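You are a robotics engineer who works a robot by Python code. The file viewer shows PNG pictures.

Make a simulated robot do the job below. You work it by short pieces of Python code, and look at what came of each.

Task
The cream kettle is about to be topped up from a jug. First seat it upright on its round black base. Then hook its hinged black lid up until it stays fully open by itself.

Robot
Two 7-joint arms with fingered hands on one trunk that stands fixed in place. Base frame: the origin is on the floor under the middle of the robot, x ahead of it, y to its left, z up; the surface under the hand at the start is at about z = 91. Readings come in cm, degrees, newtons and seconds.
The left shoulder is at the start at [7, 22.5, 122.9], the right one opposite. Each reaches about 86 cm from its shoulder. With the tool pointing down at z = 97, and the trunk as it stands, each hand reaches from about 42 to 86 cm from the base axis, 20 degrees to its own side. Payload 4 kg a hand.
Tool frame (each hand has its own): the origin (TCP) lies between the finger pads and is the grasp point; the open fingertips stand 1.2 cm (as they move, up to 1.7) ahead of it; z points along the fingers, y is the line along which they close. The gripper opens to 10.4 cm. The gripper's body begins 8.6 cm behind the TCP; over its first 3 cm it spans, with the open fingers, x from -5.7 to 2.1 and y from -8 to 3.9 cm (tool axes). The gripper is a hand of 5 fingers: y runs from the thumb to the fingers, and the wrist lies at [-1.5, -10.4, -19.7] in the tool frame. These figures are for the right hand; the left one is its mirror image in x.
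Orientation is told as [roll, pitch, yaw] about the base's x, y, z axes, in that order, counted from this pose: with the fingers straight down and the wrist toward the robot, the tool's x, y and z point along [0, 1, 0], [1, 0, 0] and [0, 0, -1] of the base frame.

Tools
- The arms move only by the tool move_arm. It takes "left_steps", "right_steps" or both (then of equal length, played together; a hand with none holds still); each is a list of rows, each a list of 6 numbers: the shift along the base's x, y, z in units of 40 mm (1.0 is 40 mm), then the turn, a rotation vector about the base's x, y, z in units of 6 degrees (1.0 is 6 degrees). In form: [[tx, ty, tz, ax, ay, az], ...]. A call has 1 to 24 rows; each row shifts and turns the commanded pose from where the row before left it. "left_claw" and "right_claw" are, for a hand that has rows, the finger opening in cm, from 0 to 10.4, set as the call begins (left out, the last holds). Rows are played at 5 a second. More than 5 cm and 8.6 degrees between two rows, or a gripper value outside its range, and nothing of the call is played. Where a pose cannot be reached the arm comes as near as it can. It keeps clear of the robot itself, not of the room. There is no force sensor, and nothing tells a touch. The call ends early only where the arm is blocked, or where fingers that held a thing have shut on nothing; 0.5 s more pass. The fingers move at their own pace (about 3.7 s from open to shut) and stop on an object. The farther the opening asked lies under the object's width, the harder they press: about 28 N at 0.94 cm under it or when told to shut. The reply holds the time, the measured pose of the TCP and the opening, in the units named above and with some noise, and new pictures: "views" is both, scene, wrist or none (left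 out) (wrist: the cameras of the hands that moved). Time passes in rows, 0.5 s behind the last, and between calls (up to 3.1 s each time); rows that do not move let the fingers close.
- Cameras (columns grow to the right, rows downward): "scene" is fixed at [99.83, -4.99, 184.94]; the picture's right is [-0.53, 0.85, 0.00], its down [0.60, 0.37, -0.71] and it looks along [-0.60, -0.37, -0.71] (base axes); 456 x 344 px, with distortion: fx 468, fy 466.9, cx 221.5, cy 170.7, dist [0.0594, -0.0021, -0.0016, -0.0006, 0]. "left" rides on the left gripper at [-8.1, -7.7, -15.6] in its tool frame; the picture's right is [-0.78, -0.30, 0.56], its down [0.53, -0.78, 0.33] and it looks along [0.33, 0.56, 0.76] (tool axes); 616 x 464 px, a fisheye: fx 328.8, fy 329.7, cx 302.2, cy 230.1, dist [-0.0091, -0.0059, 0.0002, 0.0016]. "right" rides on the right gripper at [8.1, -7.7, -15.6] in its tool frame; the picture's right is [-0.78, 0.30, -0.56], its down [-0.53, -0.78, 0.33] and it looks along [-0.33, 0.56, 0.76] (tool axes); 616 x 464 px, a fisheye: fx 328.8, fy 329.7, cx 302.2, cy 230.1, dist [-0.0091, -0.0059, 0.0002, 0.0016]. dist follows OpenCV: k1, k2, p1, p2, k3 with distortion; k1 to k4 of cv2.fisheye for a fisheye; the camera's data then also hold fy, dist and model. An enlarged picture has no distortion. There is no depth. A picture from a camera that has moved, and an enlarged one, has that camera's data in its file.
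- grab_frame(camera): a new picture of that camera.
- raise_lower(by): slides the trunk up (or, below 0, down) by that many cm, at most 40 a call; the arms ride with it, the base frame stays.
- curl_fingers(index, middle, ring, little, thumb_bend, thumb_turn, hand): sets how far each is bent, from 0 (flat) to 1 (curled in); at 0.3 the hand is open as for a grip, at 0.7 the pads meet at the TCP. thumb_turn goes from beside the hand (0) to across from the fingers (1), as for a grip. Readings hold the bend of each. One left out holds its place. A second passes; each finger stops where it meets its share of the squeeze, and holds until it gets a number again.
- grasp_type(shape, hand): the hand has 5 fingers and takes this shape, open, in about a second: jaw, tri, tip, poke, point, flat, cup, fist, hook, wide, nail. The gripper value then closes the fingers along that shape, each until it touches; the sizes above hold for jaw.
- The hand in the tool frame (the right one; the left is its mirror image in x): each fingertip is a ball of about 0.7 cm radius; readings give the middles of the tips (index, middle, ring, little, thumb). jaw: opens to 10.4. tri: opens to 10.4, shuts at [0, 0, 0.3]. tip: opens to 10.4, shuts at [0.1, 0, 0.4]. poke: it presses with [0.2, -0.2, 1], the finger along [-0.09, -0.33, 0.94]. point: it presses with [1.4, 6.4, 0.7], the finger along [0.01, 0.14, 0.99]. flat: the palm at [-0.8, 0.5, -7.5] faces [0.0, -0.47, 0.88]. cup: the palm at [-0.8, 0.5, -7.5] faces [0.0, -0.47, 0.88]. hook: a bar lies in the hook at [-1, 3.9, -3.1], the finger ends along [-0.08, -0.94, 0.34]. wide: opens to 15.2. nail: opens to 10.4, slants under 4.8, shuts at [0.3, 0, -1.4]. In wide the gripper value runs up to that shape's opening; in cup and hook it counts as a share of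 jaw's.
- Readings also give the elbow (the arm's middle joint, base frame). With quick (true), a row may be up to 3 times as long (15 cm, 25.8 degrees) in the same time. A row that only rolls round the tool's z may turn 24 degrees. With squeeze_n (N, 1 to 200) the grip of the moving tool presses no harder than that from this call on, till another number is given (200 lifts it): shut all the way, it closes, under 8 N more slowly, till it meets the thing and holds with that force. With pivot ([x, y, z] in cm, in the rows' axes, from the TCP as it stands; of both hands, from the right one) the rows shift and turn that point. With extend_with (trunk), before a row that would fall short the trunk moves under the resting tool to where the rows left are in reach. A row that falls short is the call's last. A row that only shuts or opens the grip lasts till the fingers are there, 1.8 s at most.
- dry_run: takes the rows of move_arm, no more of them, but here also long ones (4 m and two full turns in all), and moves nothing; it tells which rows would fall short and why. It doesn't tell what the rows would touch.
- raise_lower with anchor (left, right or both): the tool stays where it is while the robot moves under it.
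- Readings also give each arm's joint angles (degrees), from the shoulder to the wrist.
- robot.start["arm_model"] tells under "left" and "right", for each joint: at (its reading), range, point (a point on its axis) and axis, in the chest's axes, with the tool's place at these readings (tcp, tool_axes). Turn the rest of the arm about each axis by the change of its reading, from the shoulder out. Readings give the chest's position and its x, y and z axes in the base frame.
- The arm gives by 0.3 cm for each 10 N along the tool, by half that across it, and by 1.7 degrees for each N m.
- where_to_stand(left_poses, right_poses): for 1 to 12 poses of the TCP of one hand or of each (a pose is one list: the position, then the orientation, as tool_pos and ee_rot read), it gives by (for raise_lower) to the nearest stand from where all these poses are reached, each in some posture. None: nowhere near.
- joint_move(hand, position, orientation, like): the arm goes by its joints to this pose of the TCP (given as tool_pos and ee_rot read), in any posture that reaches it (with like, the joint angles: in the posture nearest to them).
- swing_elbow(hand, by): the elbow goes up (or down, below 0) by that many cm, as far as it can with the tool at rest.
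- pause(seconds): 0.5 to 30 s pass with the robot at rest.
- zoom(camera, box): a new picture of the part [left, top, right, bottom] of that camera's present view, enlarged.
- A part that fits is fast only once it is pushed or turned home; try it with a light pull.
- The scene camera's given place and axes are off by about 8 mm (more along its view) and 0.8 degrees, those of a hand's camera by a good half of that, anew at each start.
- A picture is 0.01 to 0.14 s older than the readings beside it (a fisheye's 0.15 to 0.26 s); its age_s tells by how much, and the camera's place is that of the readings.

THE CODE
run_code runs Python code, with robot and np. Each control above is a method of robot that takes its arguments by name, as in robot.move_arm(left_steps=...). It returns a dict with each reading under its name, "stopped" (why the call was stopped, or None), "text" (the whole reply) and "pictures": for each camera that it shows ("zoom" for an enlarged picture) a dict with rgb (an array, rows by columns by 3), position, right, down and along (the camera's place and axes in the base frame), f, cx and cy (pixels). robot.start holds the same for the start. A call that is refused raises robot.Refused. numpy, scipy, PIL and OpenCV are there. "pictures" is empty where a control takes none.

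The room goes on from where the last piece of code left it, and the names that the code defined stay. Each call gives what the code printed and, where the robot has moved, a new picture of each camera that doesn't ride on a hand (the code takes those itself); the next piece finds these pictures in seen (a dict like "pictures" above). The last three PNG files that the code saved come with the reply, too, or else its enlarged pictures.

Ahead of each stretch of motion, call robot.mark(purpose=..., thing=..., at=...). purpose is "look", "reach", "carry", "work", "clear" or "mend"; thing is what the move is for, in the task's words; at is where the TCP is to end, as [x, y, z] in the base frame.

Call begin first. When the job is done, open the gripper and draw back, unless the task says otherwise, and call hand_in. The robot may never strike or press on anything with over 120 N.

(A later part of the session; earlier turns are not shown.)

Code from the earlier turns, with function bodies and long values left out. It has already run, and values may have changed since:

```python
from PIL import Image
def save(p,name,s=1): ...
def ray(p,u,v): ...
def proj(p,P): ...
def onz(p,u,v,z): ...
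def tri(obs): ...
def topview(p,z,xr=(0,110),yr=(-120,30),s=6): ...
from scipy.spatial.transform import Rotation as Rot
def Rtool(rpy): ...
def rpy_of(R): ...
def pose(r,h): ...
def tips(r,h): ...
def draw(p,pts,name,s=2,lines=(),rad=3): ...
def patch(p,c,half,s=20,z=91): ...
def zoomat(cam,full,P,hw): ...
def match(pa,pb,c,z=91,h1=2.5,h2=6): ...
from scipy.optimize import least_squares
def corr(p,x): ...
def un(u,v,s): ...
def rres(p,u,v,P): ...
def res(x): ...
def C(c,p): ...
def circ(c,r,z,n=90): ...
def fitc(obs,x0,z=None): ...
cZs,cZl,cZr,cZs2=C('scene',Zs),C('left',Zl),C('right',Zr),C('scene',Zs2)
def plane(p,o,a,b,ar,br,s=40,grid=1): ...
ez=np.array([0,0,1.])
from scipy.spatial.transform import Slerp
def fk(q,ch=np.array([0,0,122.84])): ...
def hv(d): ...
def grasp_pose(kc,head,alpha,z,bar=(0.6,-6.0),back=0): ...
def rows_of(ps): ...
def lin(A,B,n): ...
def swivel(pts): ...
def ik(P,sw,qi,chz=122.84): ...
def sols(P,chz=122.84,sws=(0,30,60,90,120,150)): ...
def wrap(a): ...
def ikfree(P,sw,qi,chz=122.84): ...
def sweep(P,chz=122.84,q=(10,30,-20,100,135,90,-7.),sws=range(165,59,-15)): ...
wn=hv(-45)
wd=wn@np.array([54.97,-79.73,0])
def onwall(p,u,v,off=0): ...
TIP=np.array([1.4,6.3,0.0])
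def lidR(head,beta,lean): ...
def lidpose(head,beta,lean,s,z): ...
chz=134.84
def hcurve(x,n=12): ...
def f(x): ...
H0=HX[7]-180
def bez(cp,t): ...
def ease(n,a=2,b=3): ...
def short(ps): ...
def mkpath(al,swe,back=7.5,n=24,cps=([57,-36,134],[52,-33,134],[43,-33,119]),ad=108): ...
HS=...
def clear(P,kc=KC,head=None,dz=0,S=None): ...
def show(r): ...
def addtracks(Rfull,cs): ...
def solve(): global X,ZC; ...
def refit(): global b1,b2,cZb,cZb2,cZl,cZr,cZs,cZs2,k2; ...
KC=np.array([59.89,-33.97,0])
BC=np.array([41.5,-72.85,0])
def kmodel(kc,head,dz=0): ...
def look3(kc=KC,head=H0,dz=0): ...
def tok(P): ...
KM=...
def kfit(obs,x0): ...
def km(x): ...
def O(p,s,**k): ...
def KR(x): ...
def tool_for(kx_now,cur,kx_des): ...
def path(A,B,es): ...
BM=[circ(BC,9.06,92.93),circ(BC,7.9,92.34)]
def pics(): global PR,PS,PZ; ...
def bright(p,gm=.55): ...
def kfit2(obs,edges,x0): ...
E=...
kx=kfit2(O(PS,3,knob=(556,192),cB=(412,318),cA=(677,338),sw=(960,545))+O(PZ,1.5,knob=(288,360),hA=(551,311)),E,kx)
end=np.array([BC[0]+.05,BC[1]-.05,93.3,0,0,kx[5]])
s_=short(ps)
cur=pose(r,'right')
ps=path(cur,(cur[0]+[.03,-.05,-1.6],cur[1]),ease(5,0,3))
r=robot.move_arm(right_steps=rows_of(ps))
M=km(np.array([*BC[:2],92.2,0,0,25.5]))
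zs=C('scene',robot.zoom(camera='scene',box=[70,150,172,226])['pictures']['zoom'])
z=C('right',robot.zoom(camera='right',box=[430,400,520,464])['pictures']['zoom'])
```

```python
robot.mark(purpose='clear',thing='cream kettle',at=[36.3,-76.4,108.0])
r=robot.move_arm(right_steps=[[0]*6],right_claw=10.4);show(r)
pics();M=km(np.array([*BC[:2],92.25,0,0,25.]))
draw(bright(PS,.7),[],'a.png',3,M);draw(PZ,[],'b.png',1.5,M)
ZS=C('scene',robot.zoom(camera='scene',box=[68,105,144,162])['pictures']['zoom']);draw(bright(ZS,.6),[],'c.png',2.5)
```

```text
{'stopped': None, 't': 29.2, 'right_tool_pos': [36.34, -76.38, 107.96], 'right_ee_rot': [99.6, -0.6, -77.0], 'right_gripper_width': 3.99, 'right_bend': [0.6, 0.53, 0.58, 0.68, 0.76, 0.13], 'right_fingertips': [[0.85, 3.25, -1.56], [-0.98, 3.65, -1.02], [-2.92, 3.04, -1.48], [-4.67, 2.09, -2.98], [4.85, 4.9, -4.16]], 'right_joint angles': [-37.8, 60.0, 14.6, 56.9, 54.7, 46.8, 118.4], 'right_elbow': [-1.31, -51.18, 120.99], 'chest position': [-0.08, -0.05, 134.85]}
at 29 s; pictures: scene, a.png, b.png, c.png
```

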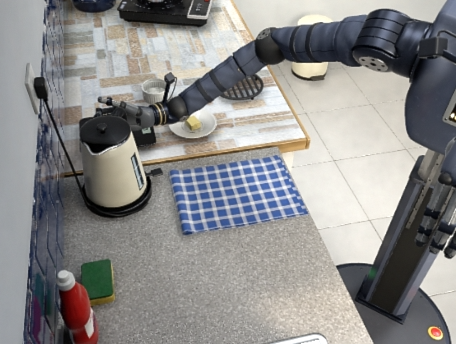

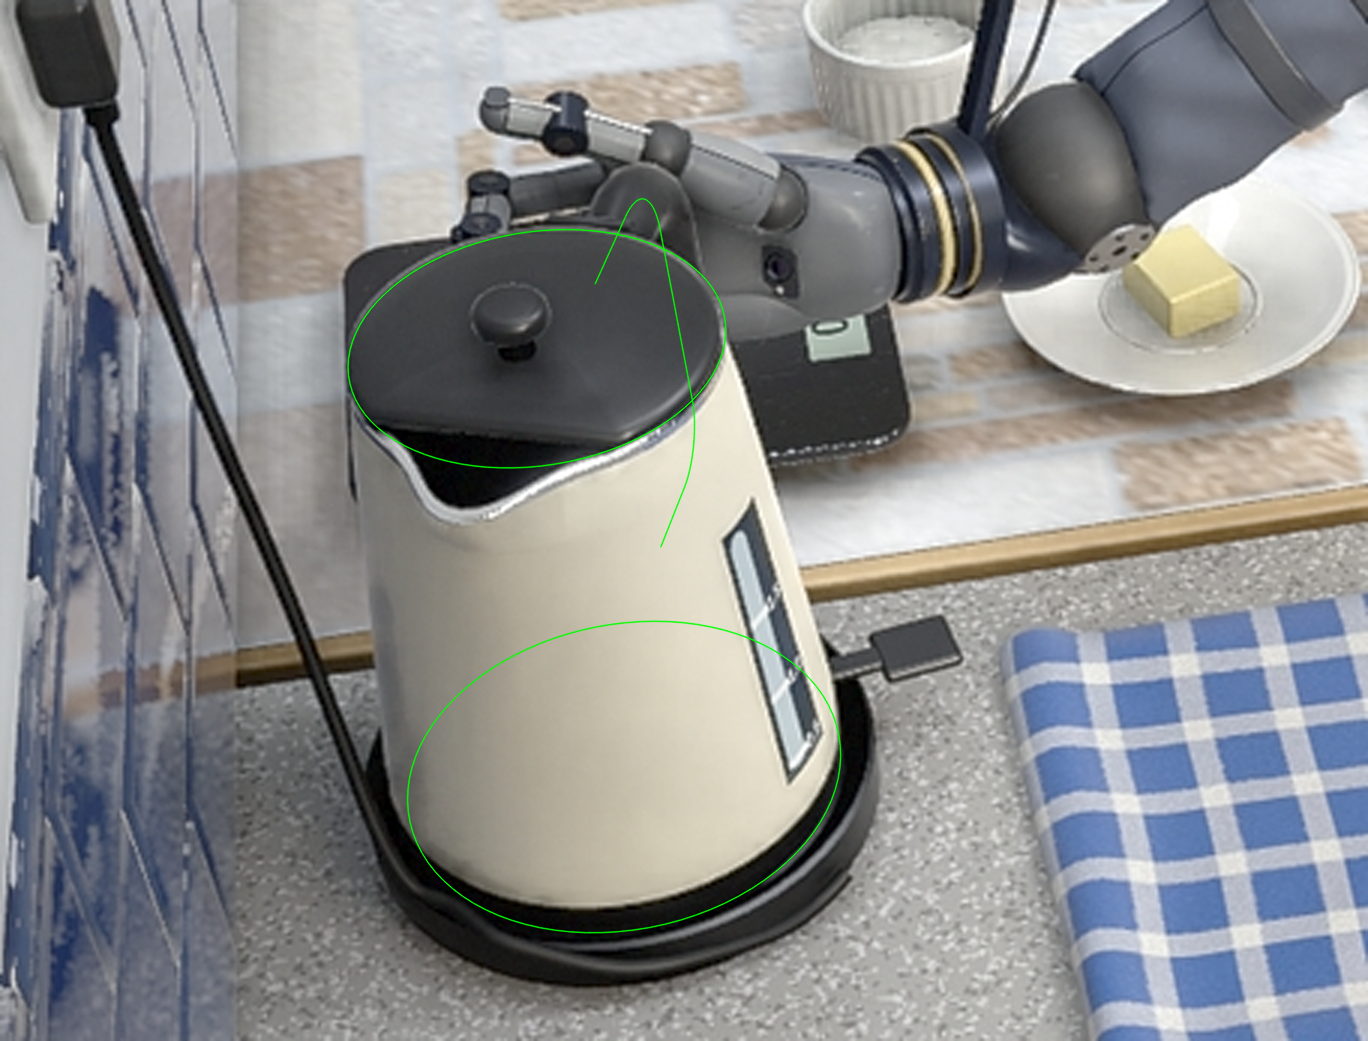

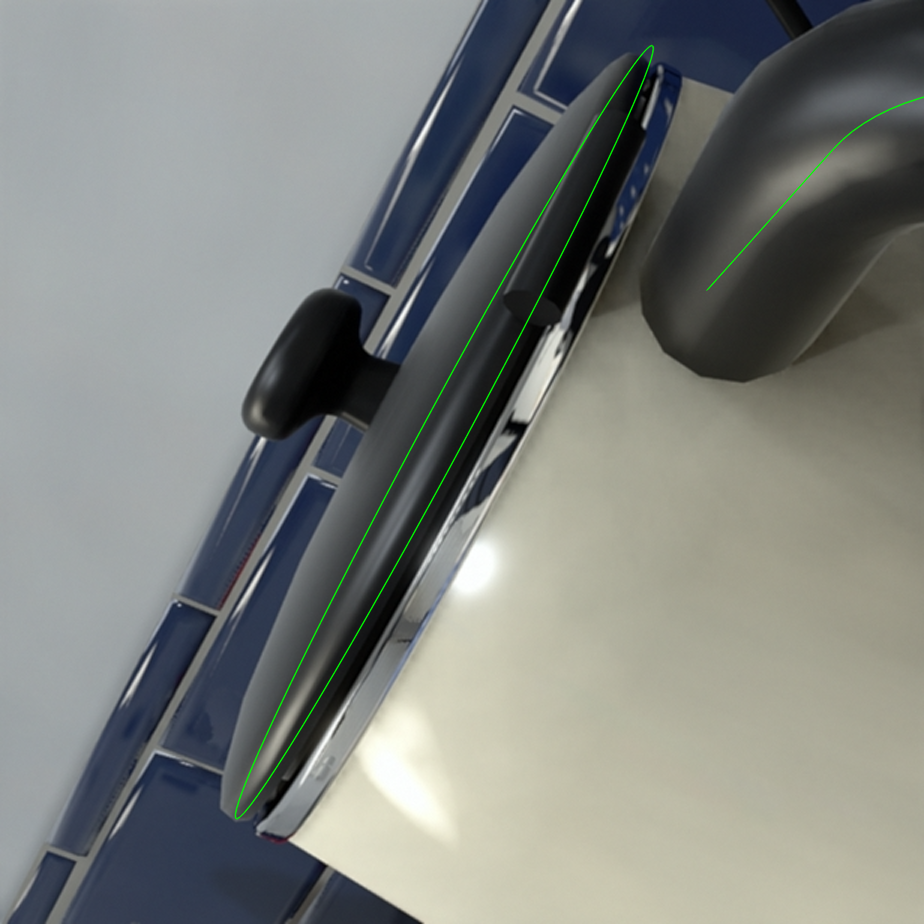

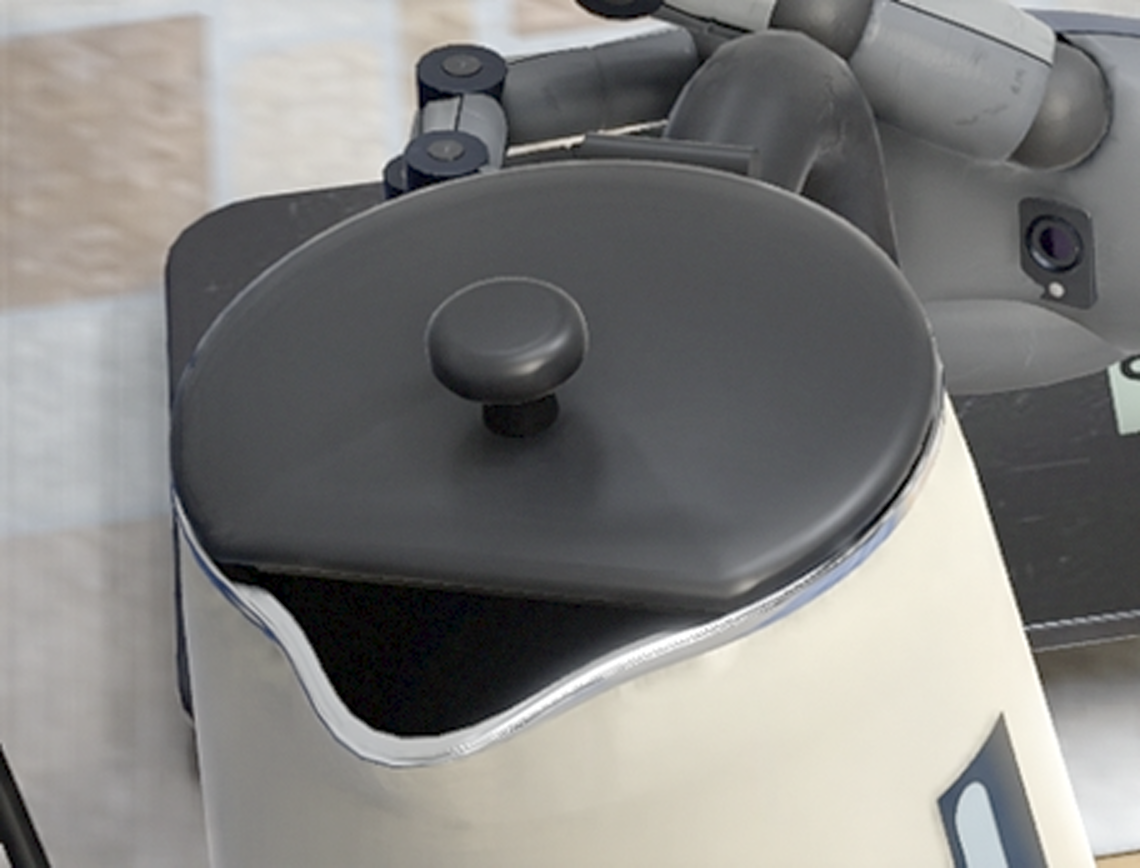

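```python
kx=kfit(O(PS,3,sw=(915,645))+O(ZS,2.5,knob=(506,322),cB=(216,560),cA=(738,597),hA=(757,160))+O(PZ,1.5,knob=(281,350),hA=(531,307)),np.array([*BC[:2],92.25,0,0,25.]))
ka=np.radians(H0)
Image.fromarray(np.hstack([plane(bright(cZs2),KC+ez*110.3,hv(H0),hv(H0+90),(0,10),(-6,6),50),plane(bright(cZr),KC+ez*110.3,hv(H0),hv(H0+90),(0,10),(-6,6),50),plane(bright(ZS),np.r_[kx[:2],111.8],hv(kx[5]),hv(kx[5]+90),(0,10),(-6,6),50)])).save('a.png')
HD=kx[5];BK=np.array([kx[0],kx[1],0]);BETA,LEAN=46,16
def lp(s,z,lat=0,beta=BETA,lean=LEAN):
    R=lidR(HD,beta,lean);return BK+hv(HD)*s+hv(HD+90)*lat+ez*z-R@TIP,R
cur=pose(r,'right');hov=lp(7.2,118.5)
bdir=cur[1]@np.array([0,np.cos(np.radians(106)),np.sin(np.radians(106))]);bdir[2]=0;bdir/=np.linalg.norm(bdir)
A=[cur,(cur[0]-bdir*.7,cur[1]),(cur[0]-bdir*2.2+ez*.2,cur[1]),(cur[0]-bdir*4+ez*1.2,cur[1])]
sl=Slerp([0,1],Rot.from_matrix([cur[1],hov[1]]));a0=A[-1][0]
ps=list(A)
for e in ease(21,1,2):
    ps.append((bez([a0,a0-bdir*5+ez*11+hv(HD+90)*0,[34,-73,129],hov[0]+ez*3-hv(HD)*3,hov[0]],e),sl(min(e,1)).as_matrix()))
rw=np.array(rows_of(ps));print(len(rw),np.linalg.norm(rw[:,:3],axis=1).max()*4,np.linalg.norm(rw[:,3:],axis=1).max()*6)
for p in ps:
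    Q=p[0]+HS@p[1].T;W=p[0]+p[1]@[-1.5,-10.4,-19.7]
    print(p[0],W,round(np.linalg.norm(W-[7,-22.5,chz])),[float(c) for c in clear(p,BK,HD,1.5)],'wall',round((wd-Q@wn).min(),1),'plug',round(np.linalg.norm(Q-[46.5,-85.1,122.1],axis=1).min(),1))
print(short(ps));print(short(ps[::2]+[lp(4.5,110.3),lp(1,118),lp(-5,122),lp(-9,122),lp(-2,130)]))
```

```text
pose [ 41.79 -72.67  92.37  -0.06  -0.48  24.71] rms 0.07066827756027821
24 2.262525315241587 8.583777937956915
[ 36.34 -76.38 107.96] [ 15.33 -70.61 103.09] 58 [-0.2, 1.3] wall 11.4 plug 17.4
[ 35.73 -76.72 107.96] [ 14.72 -70.95 103.09] 58 [0.4, 1.9] wall 11.6 plug 17.8
[ 34.42 -77.46 108.16] [ 13.41 -71.69 103.29] 59 [1.4, 3.4] wall 12.0 plug 18.7
[ 32.85 -78.34 109.16] [ 11.84 -72.57 104.29] 59 [1.4, 5.2] wall 12.5 plug 19.1
[ 32.44 -78.55 110.28] [ 11.01 -73.84 106.15] 59 [1.8, 5.9] wall 12.5 plug 18.4
[ 31.85 -78.76 112.45] [  9.81 -76.11 110.  ] 59 [2.7, 6.8] wall 12.4 plug 17.2
[ 31.52 -78.73 114.51] [  9.22 -78.02 113.95] 59 [3.7, 6.8] wall 12.3 plug 15.9
[ 31.45 -78.5  116.44] [  9.2  -79.57 117.94] 60 [5.0, 6.6] wall 12.3 plug 14.6
[ 31.6  -78.13 118.22] [  9.74 -80.78 121.9 ] 60 [6.3, 6.5] wall 12.0 plug 13.4
[ 31.96 -77.65 119.82] [ 10.81 -81.64 125.77] 60 [7.7, 6.7] wall 11.7 plug 12.3
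[ 32.48 -77.1  121.25] [ 12.35 -82.16 129.47] 60 [9.1, 7.1] wall 11.3 plug 11.3
[ 33.16 -76.5  122.47] [ 14.34 -82.35 132.96] 60 [10.4, 7.6] wall 11.0 plug 10.6
[ 33.97 -75.89 123.5 ] [ 16.7  -82.22 136.17] 61 [11.5, 8.2] wall 10.7 plug 10.1
[ 34.88 -75.29 124.33] [ 19.39 -81.78 139.05] 61 [12.5, 8.7] wall 10.3 plug 9.9
[ 35.87 -74.72 124.95] [ 22.34 -81.04 141.55] 61 [13.3, 9.2] wall 10.0 plug 9.8
[ 36.91 -74.19 125.37] [ 25.48 -80.02 143.64] 61 [13.8, 9.6] wall 9.7 plug 10.0
[ 37.98 -73.71 125.61] [ 28.74 -78.75 145.3 ] 61 [14.1, 9.7] wall 9.4 plug 10.2
[ 39.06 -73.28 125.66] [ 32.05 -77.24 146.48] 61 [14.4, 9.5] wall 9.2 plug 9.8
[ 40.13 -72.91 125.55] [ 35.33 -75.52 147.2 ] 61 [14.5, 9.1] wall 9.0 plug 9.6
[ 41.16 -72.59 125.29] [ 38.51 -73.61 147.43] 61 [14.6, 8.6] wall 8.8 plug 9.6
[ 42.12 -72.31 124.9 ] [ 41.53 -71.55 147.21] 61 [14.6, 7.9] wall 8.5 plug 9.9
[ 42.99 -72.06 124.41] [ 44.3  -69.36 146.54] 61 [14.5, 7.1] wall 8.2 plug 10.3
[ 43.76 -71.82 123.85] [ 46.77 -67.06 145.45] 61 [14.3, 6.2] wall 7.9 plug 11.0
[ 44.2  -71.66 123.45] [ 48.21 -65.48 144.52] 60 [14.2, 5.5] wall 7.7 plug 11.5
[ 44.39 -71.58 123.24] [ 48.87 -64.68 144.  ] 60 [14.1, 5.2] wall 7.7 plug 11.7
every row is in reach
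every row is in reach
at 29 s; pictures: scene, a.png
```

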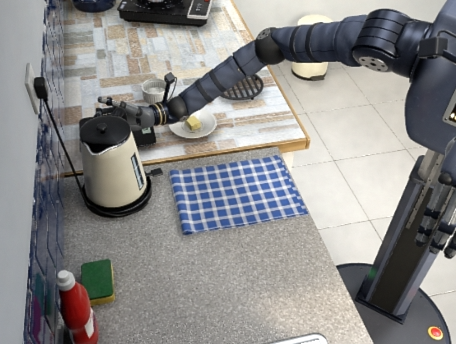

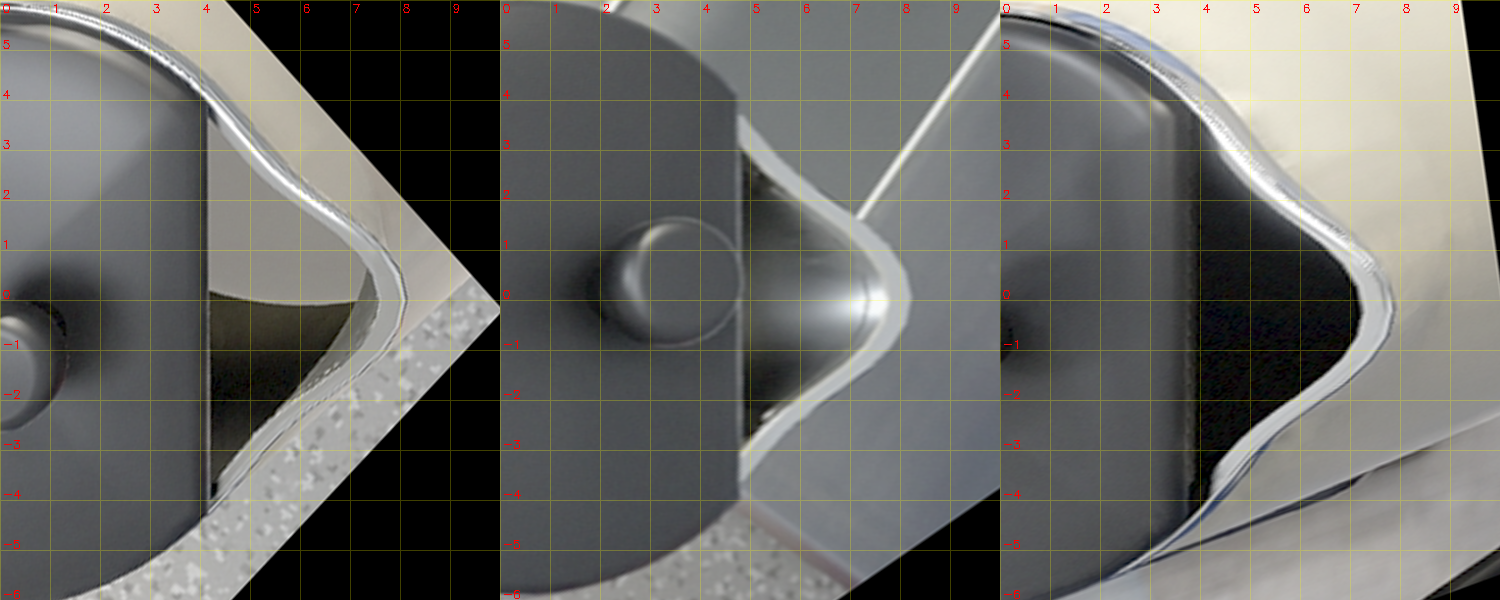

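```python
BK=np.array([41.6,-72.78,0]);HD=25.;LEAN=19
def lp(s,z,lat=0,beta=BETA,lean=LEAN):
    R=lidR(HD,beta,lean);return BK+hv(HD)*s+hv(HD+90)*lat+ez*z-R@TIP,R
hov=lp(7.8,117.5,1.5)
sl=Slerp([0,1],Rot.from_matrix([cur[1],hov[1]]))
B=[A[-1]]
for e in ease(23,1,2):
    B.append((bez([a0,a0-bdir*5+ez*11,[33,-71.5,128],hov[0]+ez*3-hv(HD)*3,hov[0]],e),sl(min(e,1)).as_matrix()))
rw=np.array(rows_of(B));print(np.linalg.norm(rw[:,3:],axis=1).max()*6)
cl=np.array([clear(p,BK,HD,1.5) for p in B]);print(cl.T)
s_=short(A+B[1::2]);print(s_)
if s_.startswith('every') and cl.min()>1.2:
    robot.mark(purpose='clear',thing='cream kettle',at=[float(v) for v in a0])
    r=robot.move_arm(right_steps=rows_of(A));print(r['stopped'],r['right_tool_pos'])
    if not r['stopped']:
        robot.mark(purpose='reach',thing='hinged black lid',at=[float(v) for v in hov[0]])
        r=robot.move_arm(right_steps=rows_of(B));show(r);print(hov[0],rpy_of(hov[1]))
    if not r['stopped']:
        r=robot.grasp_type(shape='point',hand='right');show(r)
    M=km(np.array([*BK[:2],92.3,0,0,HD]))
    PS=C('scene',robot.zoom(camera='scene',box=[40,65,180,170])['pictures']['zoom']);draw(bright(PS,.7),tips(r,'right'),'a.png',2.5,M[1:2])
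    PR=C('right',robot.grab_frame(camera='right')['pictures']['right']);draw(PR,tips(r,'right'),'b.png',2,M+BM[:1])
```

```text
7.82969866416545
[[ 1.3  1.6  2.3  3.1  4.2  5.4  6.6  7.7  8.9  9.9 10.9 11.7 12.3 12.8
  13.2 13.5 13.7 13.9 14.  14.1 14.1 14.  13.9 13.8]
 [ 5.   5.6  6.5  6.6  6.4  6.2  6.2  6.4  6.7  7.2  7.6  8.   8.5  8.9
   8.9  8.8  8.5  8.1  7.5  6.8  6.   5.2  4.7  4.4]]
every row is in reach
None [32.94, -78.27, 109.12]
{'stopped': None, 't': 36.0, 'right_tool_pos': [44.14, -69.83, 121.99], 'right_ee_rot': [-26.2, 42.9, 6.3], 'right_gripper_width': 3.99, 'right_bend': [0.6, 0.53, 0.57, 0.68, 0.74, 0.13], 'right_fingertips': [[0.85, 3.25, -1.56], [-0.98, 3.65, -1.02], [-2.92, 3.04, -1.48], [-4.67, 2.09, -2.98], [4.98, 4.92, -4.15]], 'right_joint angles': [-52.9, 111.6, 47.3, 59.2, -95.4, 85.6, 143.3], 'right_elbow': [18.66, -52.55, 142.06], 'chest position': [0.07, -0.03, 135.08]}
[ 44.   -69.84 122.24] [-26.37  42.86   6.37]
{'stopped': None, 't': 37.6, 'right_tool_pos': [44.13, -69.83, 122.02], 'right_ee_rot': [-26.2, 42.7, 6.4], 'right_gripper_width': 0.01, 'right_bend': [0.26, 0.98, 0.97, 0.96, 0.96, 0.57], 'right_fingertips': [[1.43, 6.76, -0.18], [-0.97, -0.71, -5.37], [-2.5, -1.02, -5.69], [-3.86, -1.02, -6.1], [1.9, 3.48, -2.82]], 'right_joint angles': [-52.9, 111.6, 47.3, 59.3, -95.4, 85.5, 143.4], 'right_elbow': [18.52, -52.49, 142.02], 'chest position': [0.05, -0.03, 135.08]}
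at 38 s; pictures: scene, a.png, b.png
```

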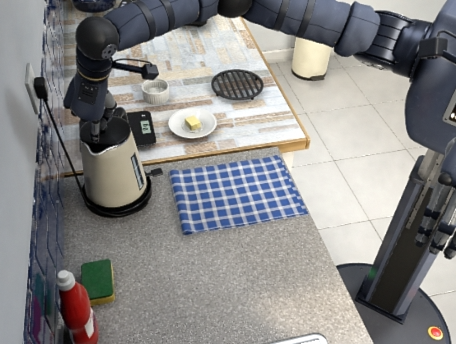

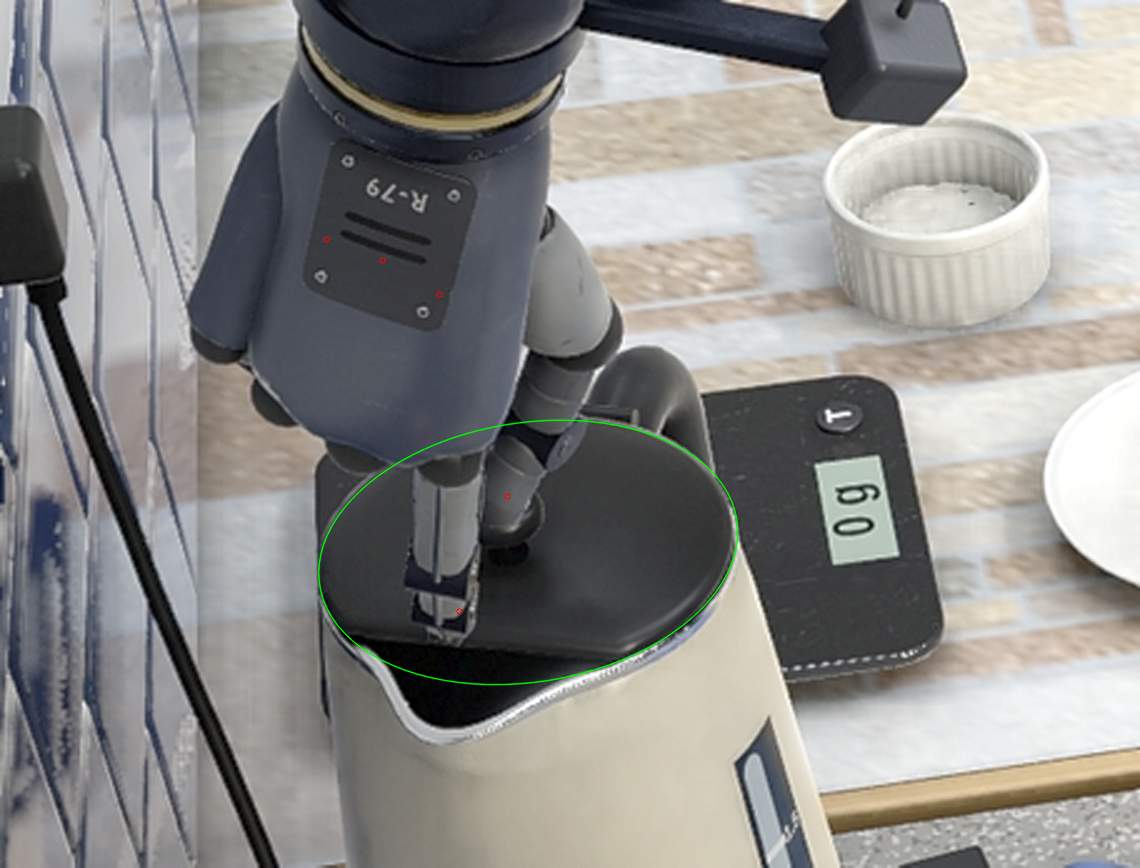

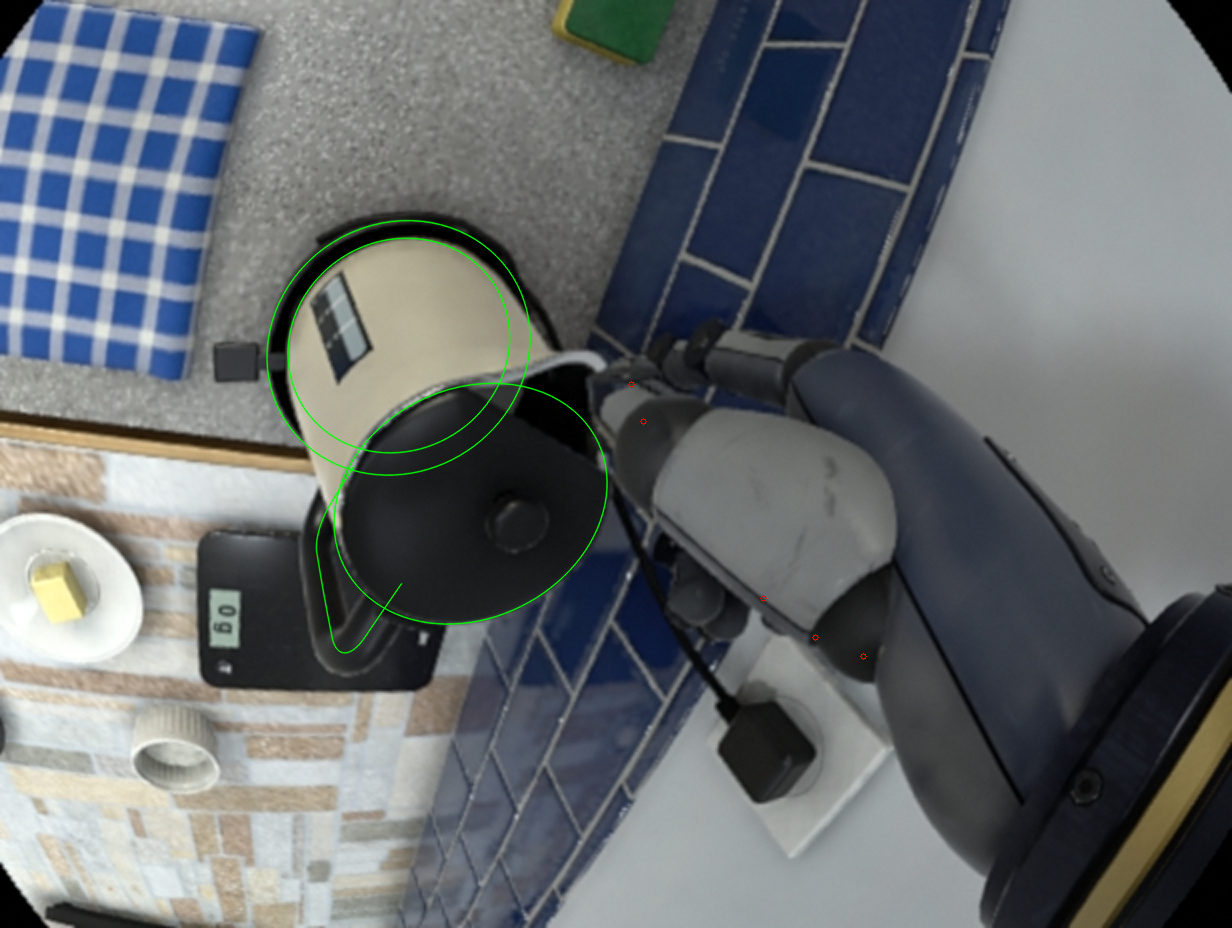

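```python
robot.mark(purpose='reach',thing='hinged black lid',at=[float(v) for v in hov[0]])
r=robot.curl_fingers(thumb_bend=0.3,thumb_turn=1.0,hand='right');show(r)
PS=C('scene',robot.zoom(camera='scene',box=[68,105,144,162])['pictures']['zoom']);draw(bright(PS,.7),tips(r,'right')[:1],'a.png',2.5,M[1:2])
PZ=C('right',robot.zoom(camera='right',box=[260,130,400,270])['pictures']['zoom']);draw(bright(PZ),tips(r,'right')[:1],'b.png',1.5)
PZ2=C('right',robot.zoom(camera='right',box=[100,95,320,340])['pictures']['zoom']);draw(bright(PZ2),[],'c.png',2)
```

```text
{'stopped': None, 't': 38.8, 'right_tool_pos': [44.15, -69.83, 122.01], 'right_ee_rot': [-26.2, 42.7, 6.4], 'right_gripper_width': 10.35, 'right_bend': [0.29, 1.0, 1.0, 0.99, 0.33, 0.98], 'right_fingertips': [[1.36, 6.32, 0.03], [-1.01, -0.72, -5.73], [-2.53, -0.98, -6.3], [-3.71, -0.95, -6.63], [0.01, -5.54, 0.27]], 'right_joint angles': [-52.9, 111.6, 47.3, 59.2, -95.4, 85.5, 143.3], 'right_elbow': [18.54, -52.49, 141.98], 'chest position': [0.06, -0.03, 135.08]}
at 39 s; pictures: scene, a.png, b.png, c.png
```

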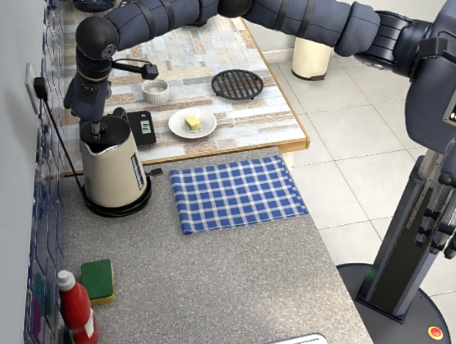

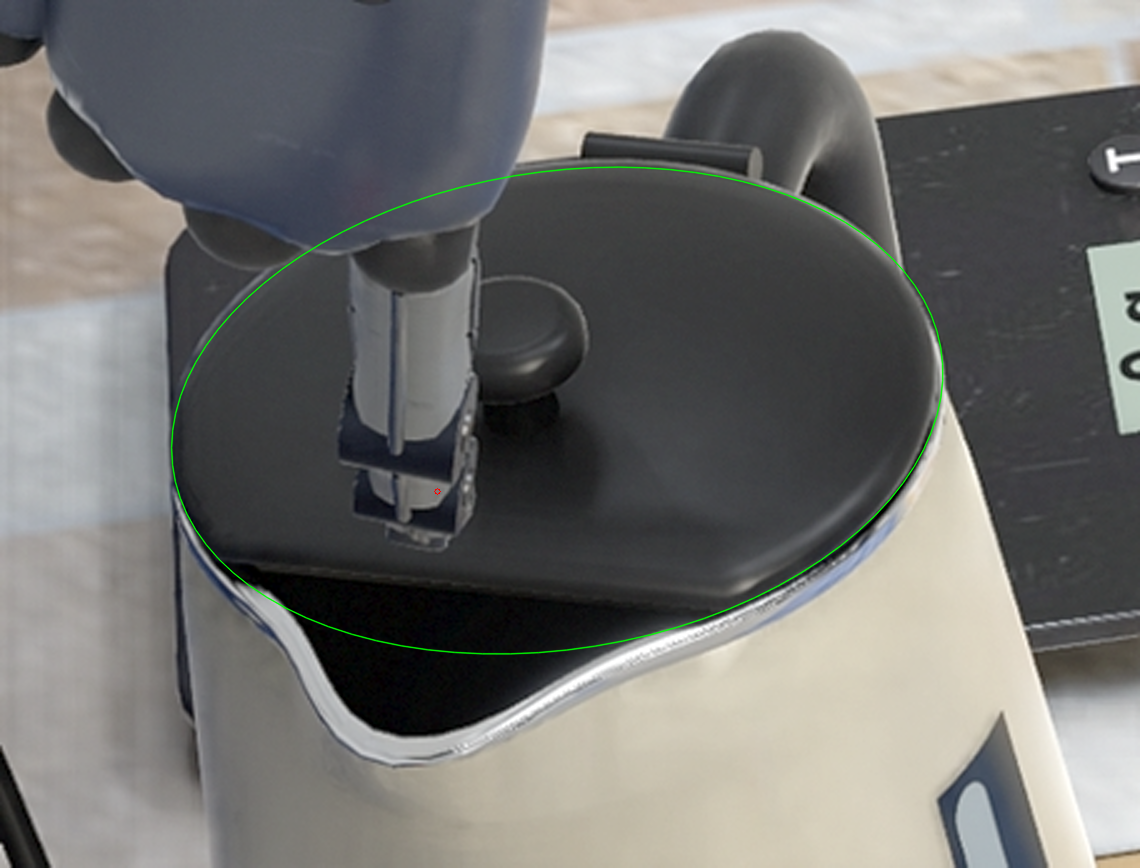

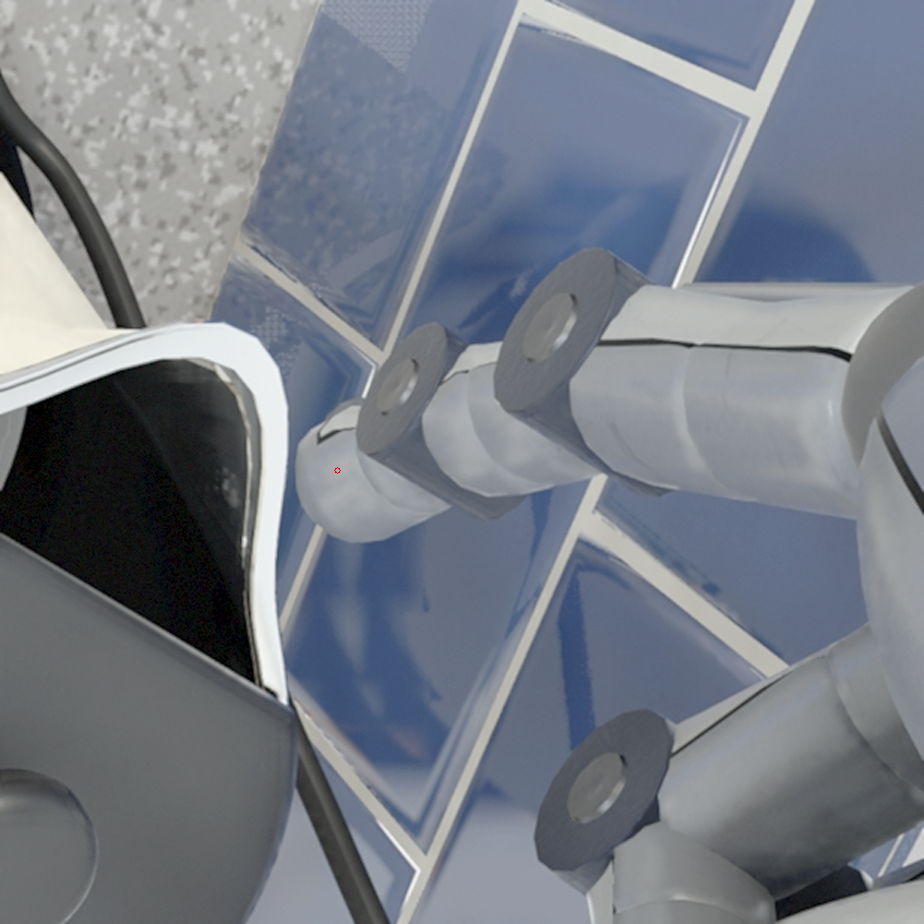

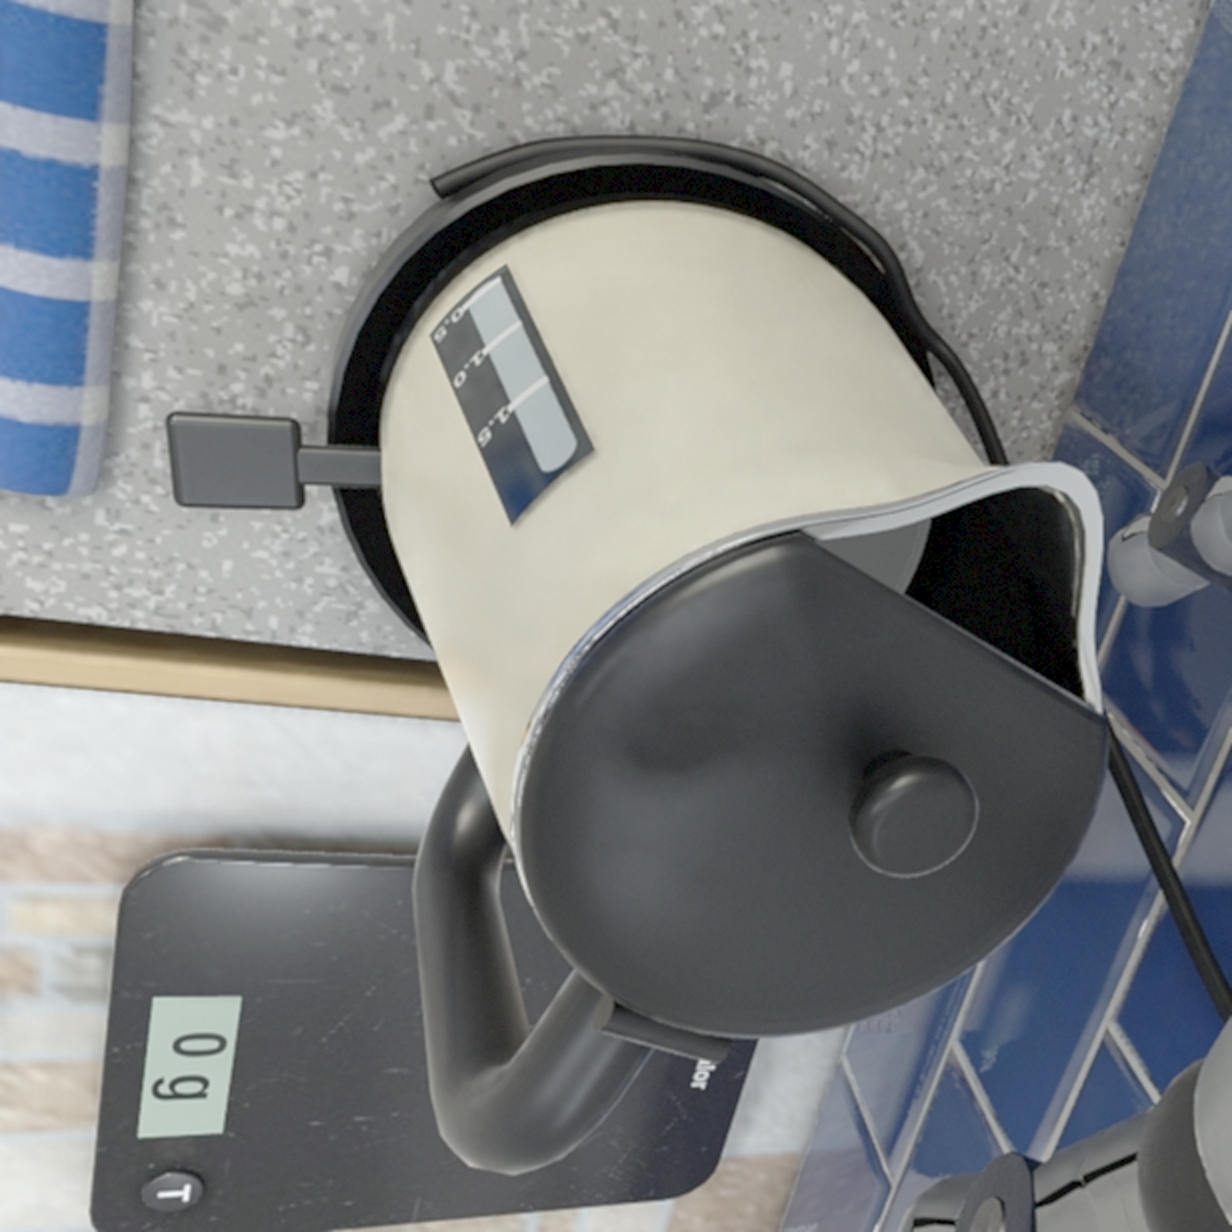

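```python
kx=kfit(O(PS,2.5,knob=(506,322),cB=(216,560),cA=(738,597),hA=(755,162))+O(PZ2,2,knob=(921,822),cB=(1106,716),cA=(801,532),hA=(603,1013),sw=(233,461)),kx)
BK=np.r_[(kx[:3]+KR(kx)@[0,0,20])[:2],0];HD=kx[5]
RK=Rot.from_euler('z',HD,degrees=True).as_matrix()
def k(P):return (np.array(P)-BK)@RK
p,R=pose(r,'right')
for n,a,b in [('tip',(420,497),(358,479)),('DIPside',(466,490),(396,384)),('PIPside',(468,430),(548,328)),('spout inner',(405,735),(222,368)),('cB',(216,560),(293,707))]:
    P,e=tri([(PS,*un(*a,2.5)),(PZ,*un(*b,1.5))]);print(n,k(P),'tool',R.T@(P-p),e)
for n,a,b in [('knob',(506,322),(921,822)),('hA',(755,162),(603,1013)),('hB',(586,146),(724,1048)),('cA',(738,597),(801,532))]:
    P,e=tri([(PS,*un(*a,2.5)),(PZ2,*un(*b,2))]);print(n,k(P),e)
print(k(tips(r,'right')))
Image.fromarray(np.hstack([plane(bright(q),BK+ez*111.9,hv(HD),hv(HD+90),(0,10),(-6,6),50) for q in (PS,PZ2)])).save('a.png')
```

```text
pose [ 41.95 -72.5   92.67   0.01  -0.34  24.97] rms 0.05979878682268047
tip [  7.68   1.01 117.19] tool [1.11 6.47 0.11] [0.04 0.04]
DIPside [  8.7    2.21 118.32] tool [ 1.88  6.13 -1.64] [0.04 0.04]
PIPside [  9.86   2.96 120.5 ] tool [ 1.89  5.29 -4.08] [0.06 0.06]
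spout inner [  7.42  -0.16 112.13] tool [ 1.65 10.    3.89] [0. 0.]
cB [  4.21  -4.15 112.42] tool [-2.23  8.5   6.9 ] [0.08 0.08]
knob [  1.42   0.05 115.28] [0.04 0.04]
hA [ -5.9    1.53 112.86] [0.04 0.04]
hB [ -5.91  -1.26 112.89] [0.04 0.04]
cA [  4.35   4.07 112.75] [0.1 0.1]
[[  7.63   1.3  117.26]
 [  6.85   2.   126.6 ]
 [  7.08   0.75 127.65]
 [  7.33  -0.3  128.23]
 [ -0.81   2.74 125.59]]
at 39 s; pictures: a.png
```

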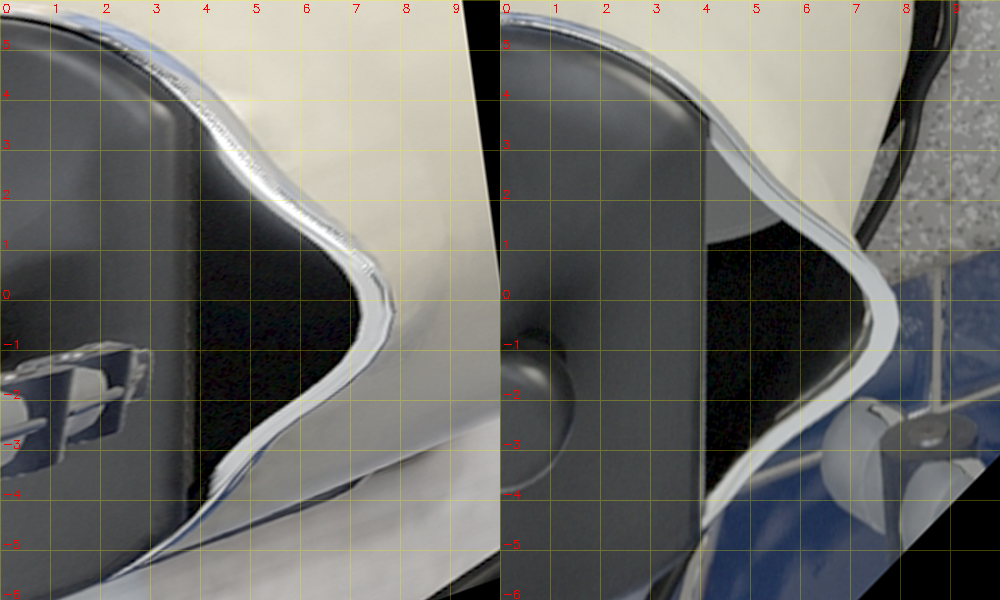

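```python
TIP=np.array([1.15,6.43,0.09])
def lp(s,z,lat=0,beta=55,lean=19):
    R=lidR(HD,beta,lean);return BK+hv(HD)*s+hv(HD+90)*lat+ez*z-R@TIP,R
cur=pose(r,'right');T=lp(6.25,113.4,.3)
ps=path(cur,T,ease(5,1,2))
HG=np.array([-6.05,112.7])
def ap(th,rho,beta=55):return lp(HG[0]+rho*np.cos(np.radians(th)),HG[1]+rho*np.sin(np.radians(th)),-.2,beta)
s_=short(ps+[lp(4.2,110.7,-.3)]+[ap(t,9.3) for t in (10,30,50,70,90,110)]);print(s_)
def lookf():
    global PS,PZ
    PS=C('scene',robot.zoom(camera='scene',box=[68,105,144,162])['pictures']['zoom']);draw(bright(PS,.7),[],'a.png',2.5)
    PZ=C('right',robot.zoom(camera='right',box=[240,140,380,280])['pictures']['zoom'])
    kp=lambda s,l,z:BK+RK@[s,l,z]
    draw(bright(PZ),[kp(7.42,-.16,112.13),kp(4.21,-4.15,112.42),kp(4.35,4.07,112.75),kp(1.42,.05,115.28)],'b.png',1.5)
if s_.startswith('every'):
    robot.mark(purpose='reach',thing='hinged black lid',at=[float(v) for v in lp(4.2,110.7,-.3)[0]])
    r=robot.move_arm(right_steps=rows_of(ps));show(r);p,R=pose(r,'right');print(k(p+R@TIP));lookf()
```

```text
every row is in reach
{'stopped': None, 't': 40.2, 'right_tool_pos': [44.01, -70.75, 118.67], 'right_ee_rot': [-31.3, 50.8, -0.5], 'right_gripper_width': 10.79, 'right_bend': [0.29, 1.0, 1.0, 0.99, 0.33, 0.97], 'right_fingertips': [[1.36, 6.32, 0.03], [-1.01, -0.72, -5.73], [-2.53, -0.98, -6.3], [-3.71, -0.95, -6.63], [-0.02, -5.88, 0.25]], 'right_joint angles': [-57.3, 119.5, 33.9, 53.0, -87.6, 81.2, 144.9], 'right_elbow': [22.18, -50.56, 142.68], 'chest position': [-0.02, 0.11, 134.86]}
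[  6.33   0.04 113.26]
at 40 s; pictures: scene, a.png, b.png
```

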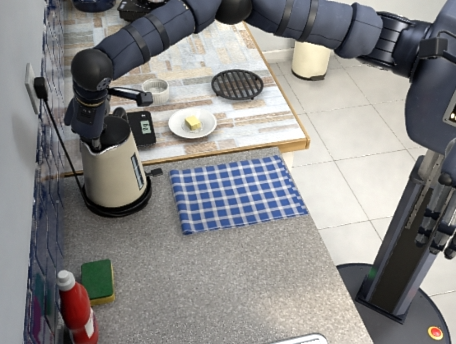

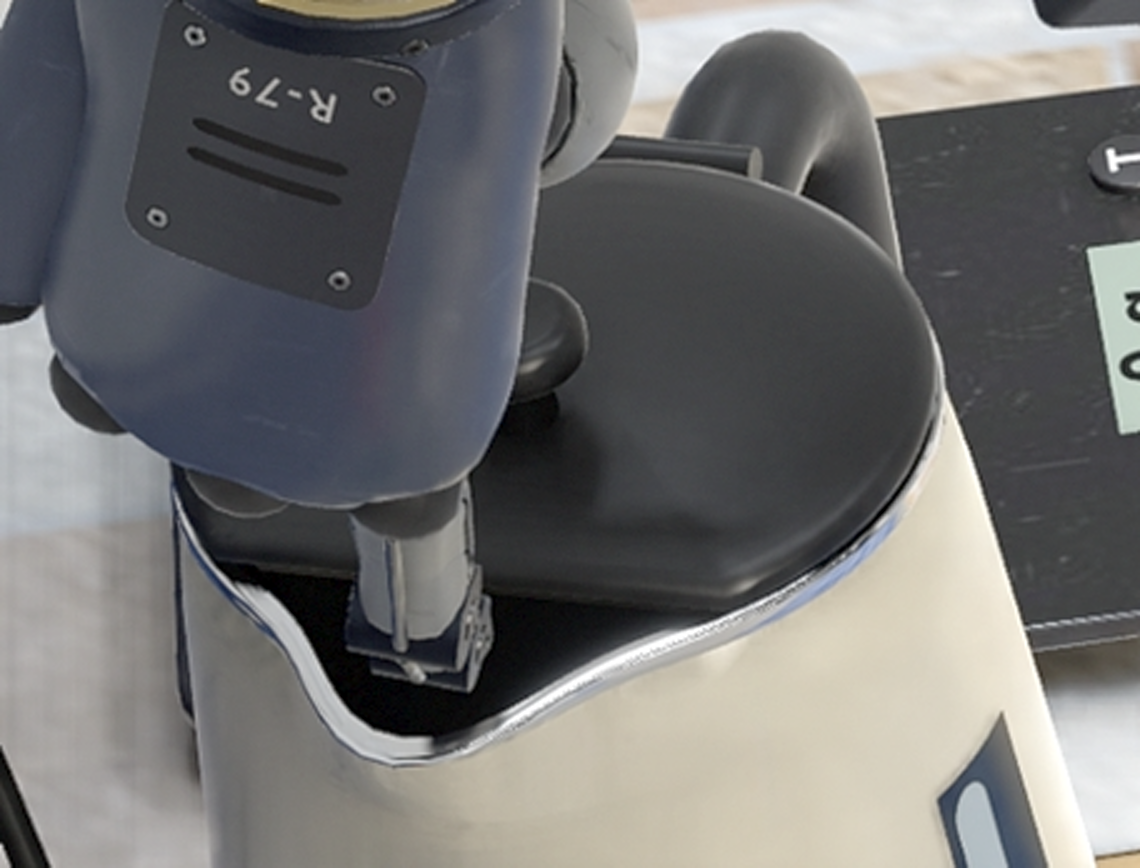

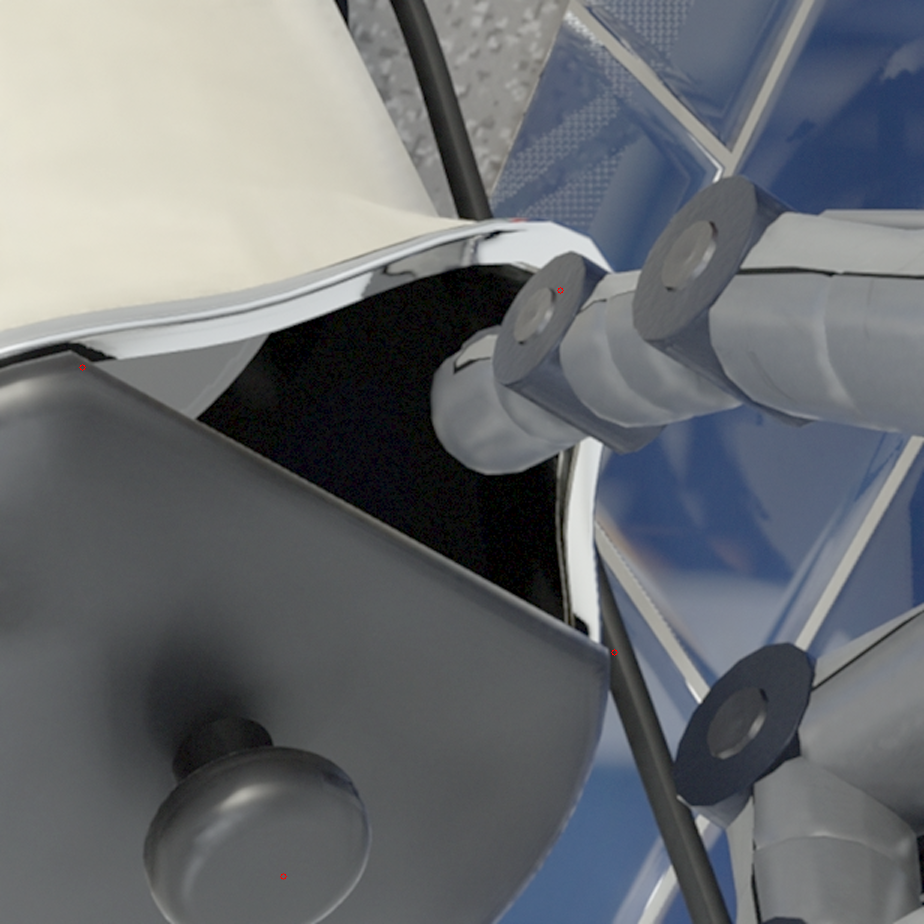

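```python
ps=[T]+[lp(*a) for a in [(5.95,112.95,.25),(5.5,112.2,.1),(5.0,111.45,-.05),(4.5,110.9,-.15),(4.1,110.7,-.2)]]
robot.mark(purpose='reach',thing='hinged black lid',at=[float(v) for v in ps[-1][0]])
r=robot.move_arm(right_steps=rows_of(ps));show(r);T=ps[-1];p,R=pose(r,'right');print(k(p+R@TIP));lookf()
```

```text
{'stopped': None, 't': 41.6, 'right_tool_pos': [43.09, -71.29, 117.24], 'right_ee_rot': [-30.4, 48.1, 1.0], 'right_gripper_width': 10.07, 'right_bend': [0.34, 1.0, 1.0, 0.99, 0.33, 0.97], 'right_fingertips': [[0.99, 5.58, 0.07], [-1.01, -0.72, -5.73], [-2.53, -0.98, -6.3], [-3.71, -0.95, -6.63], [-0.02, -5.88, 0.25]], 'right_joint angles': [-54.9, 117.1, 29.8, 55.5, -86.1, 76.1, 144.9], 'right_elbow': [20.9, -51.45, 142.48], 'chest position': [0.01, 0.72, 134.94]}
[  5.53  -0.06 112.01]
at 42 s; pictures: scene, a.png, b.png
```

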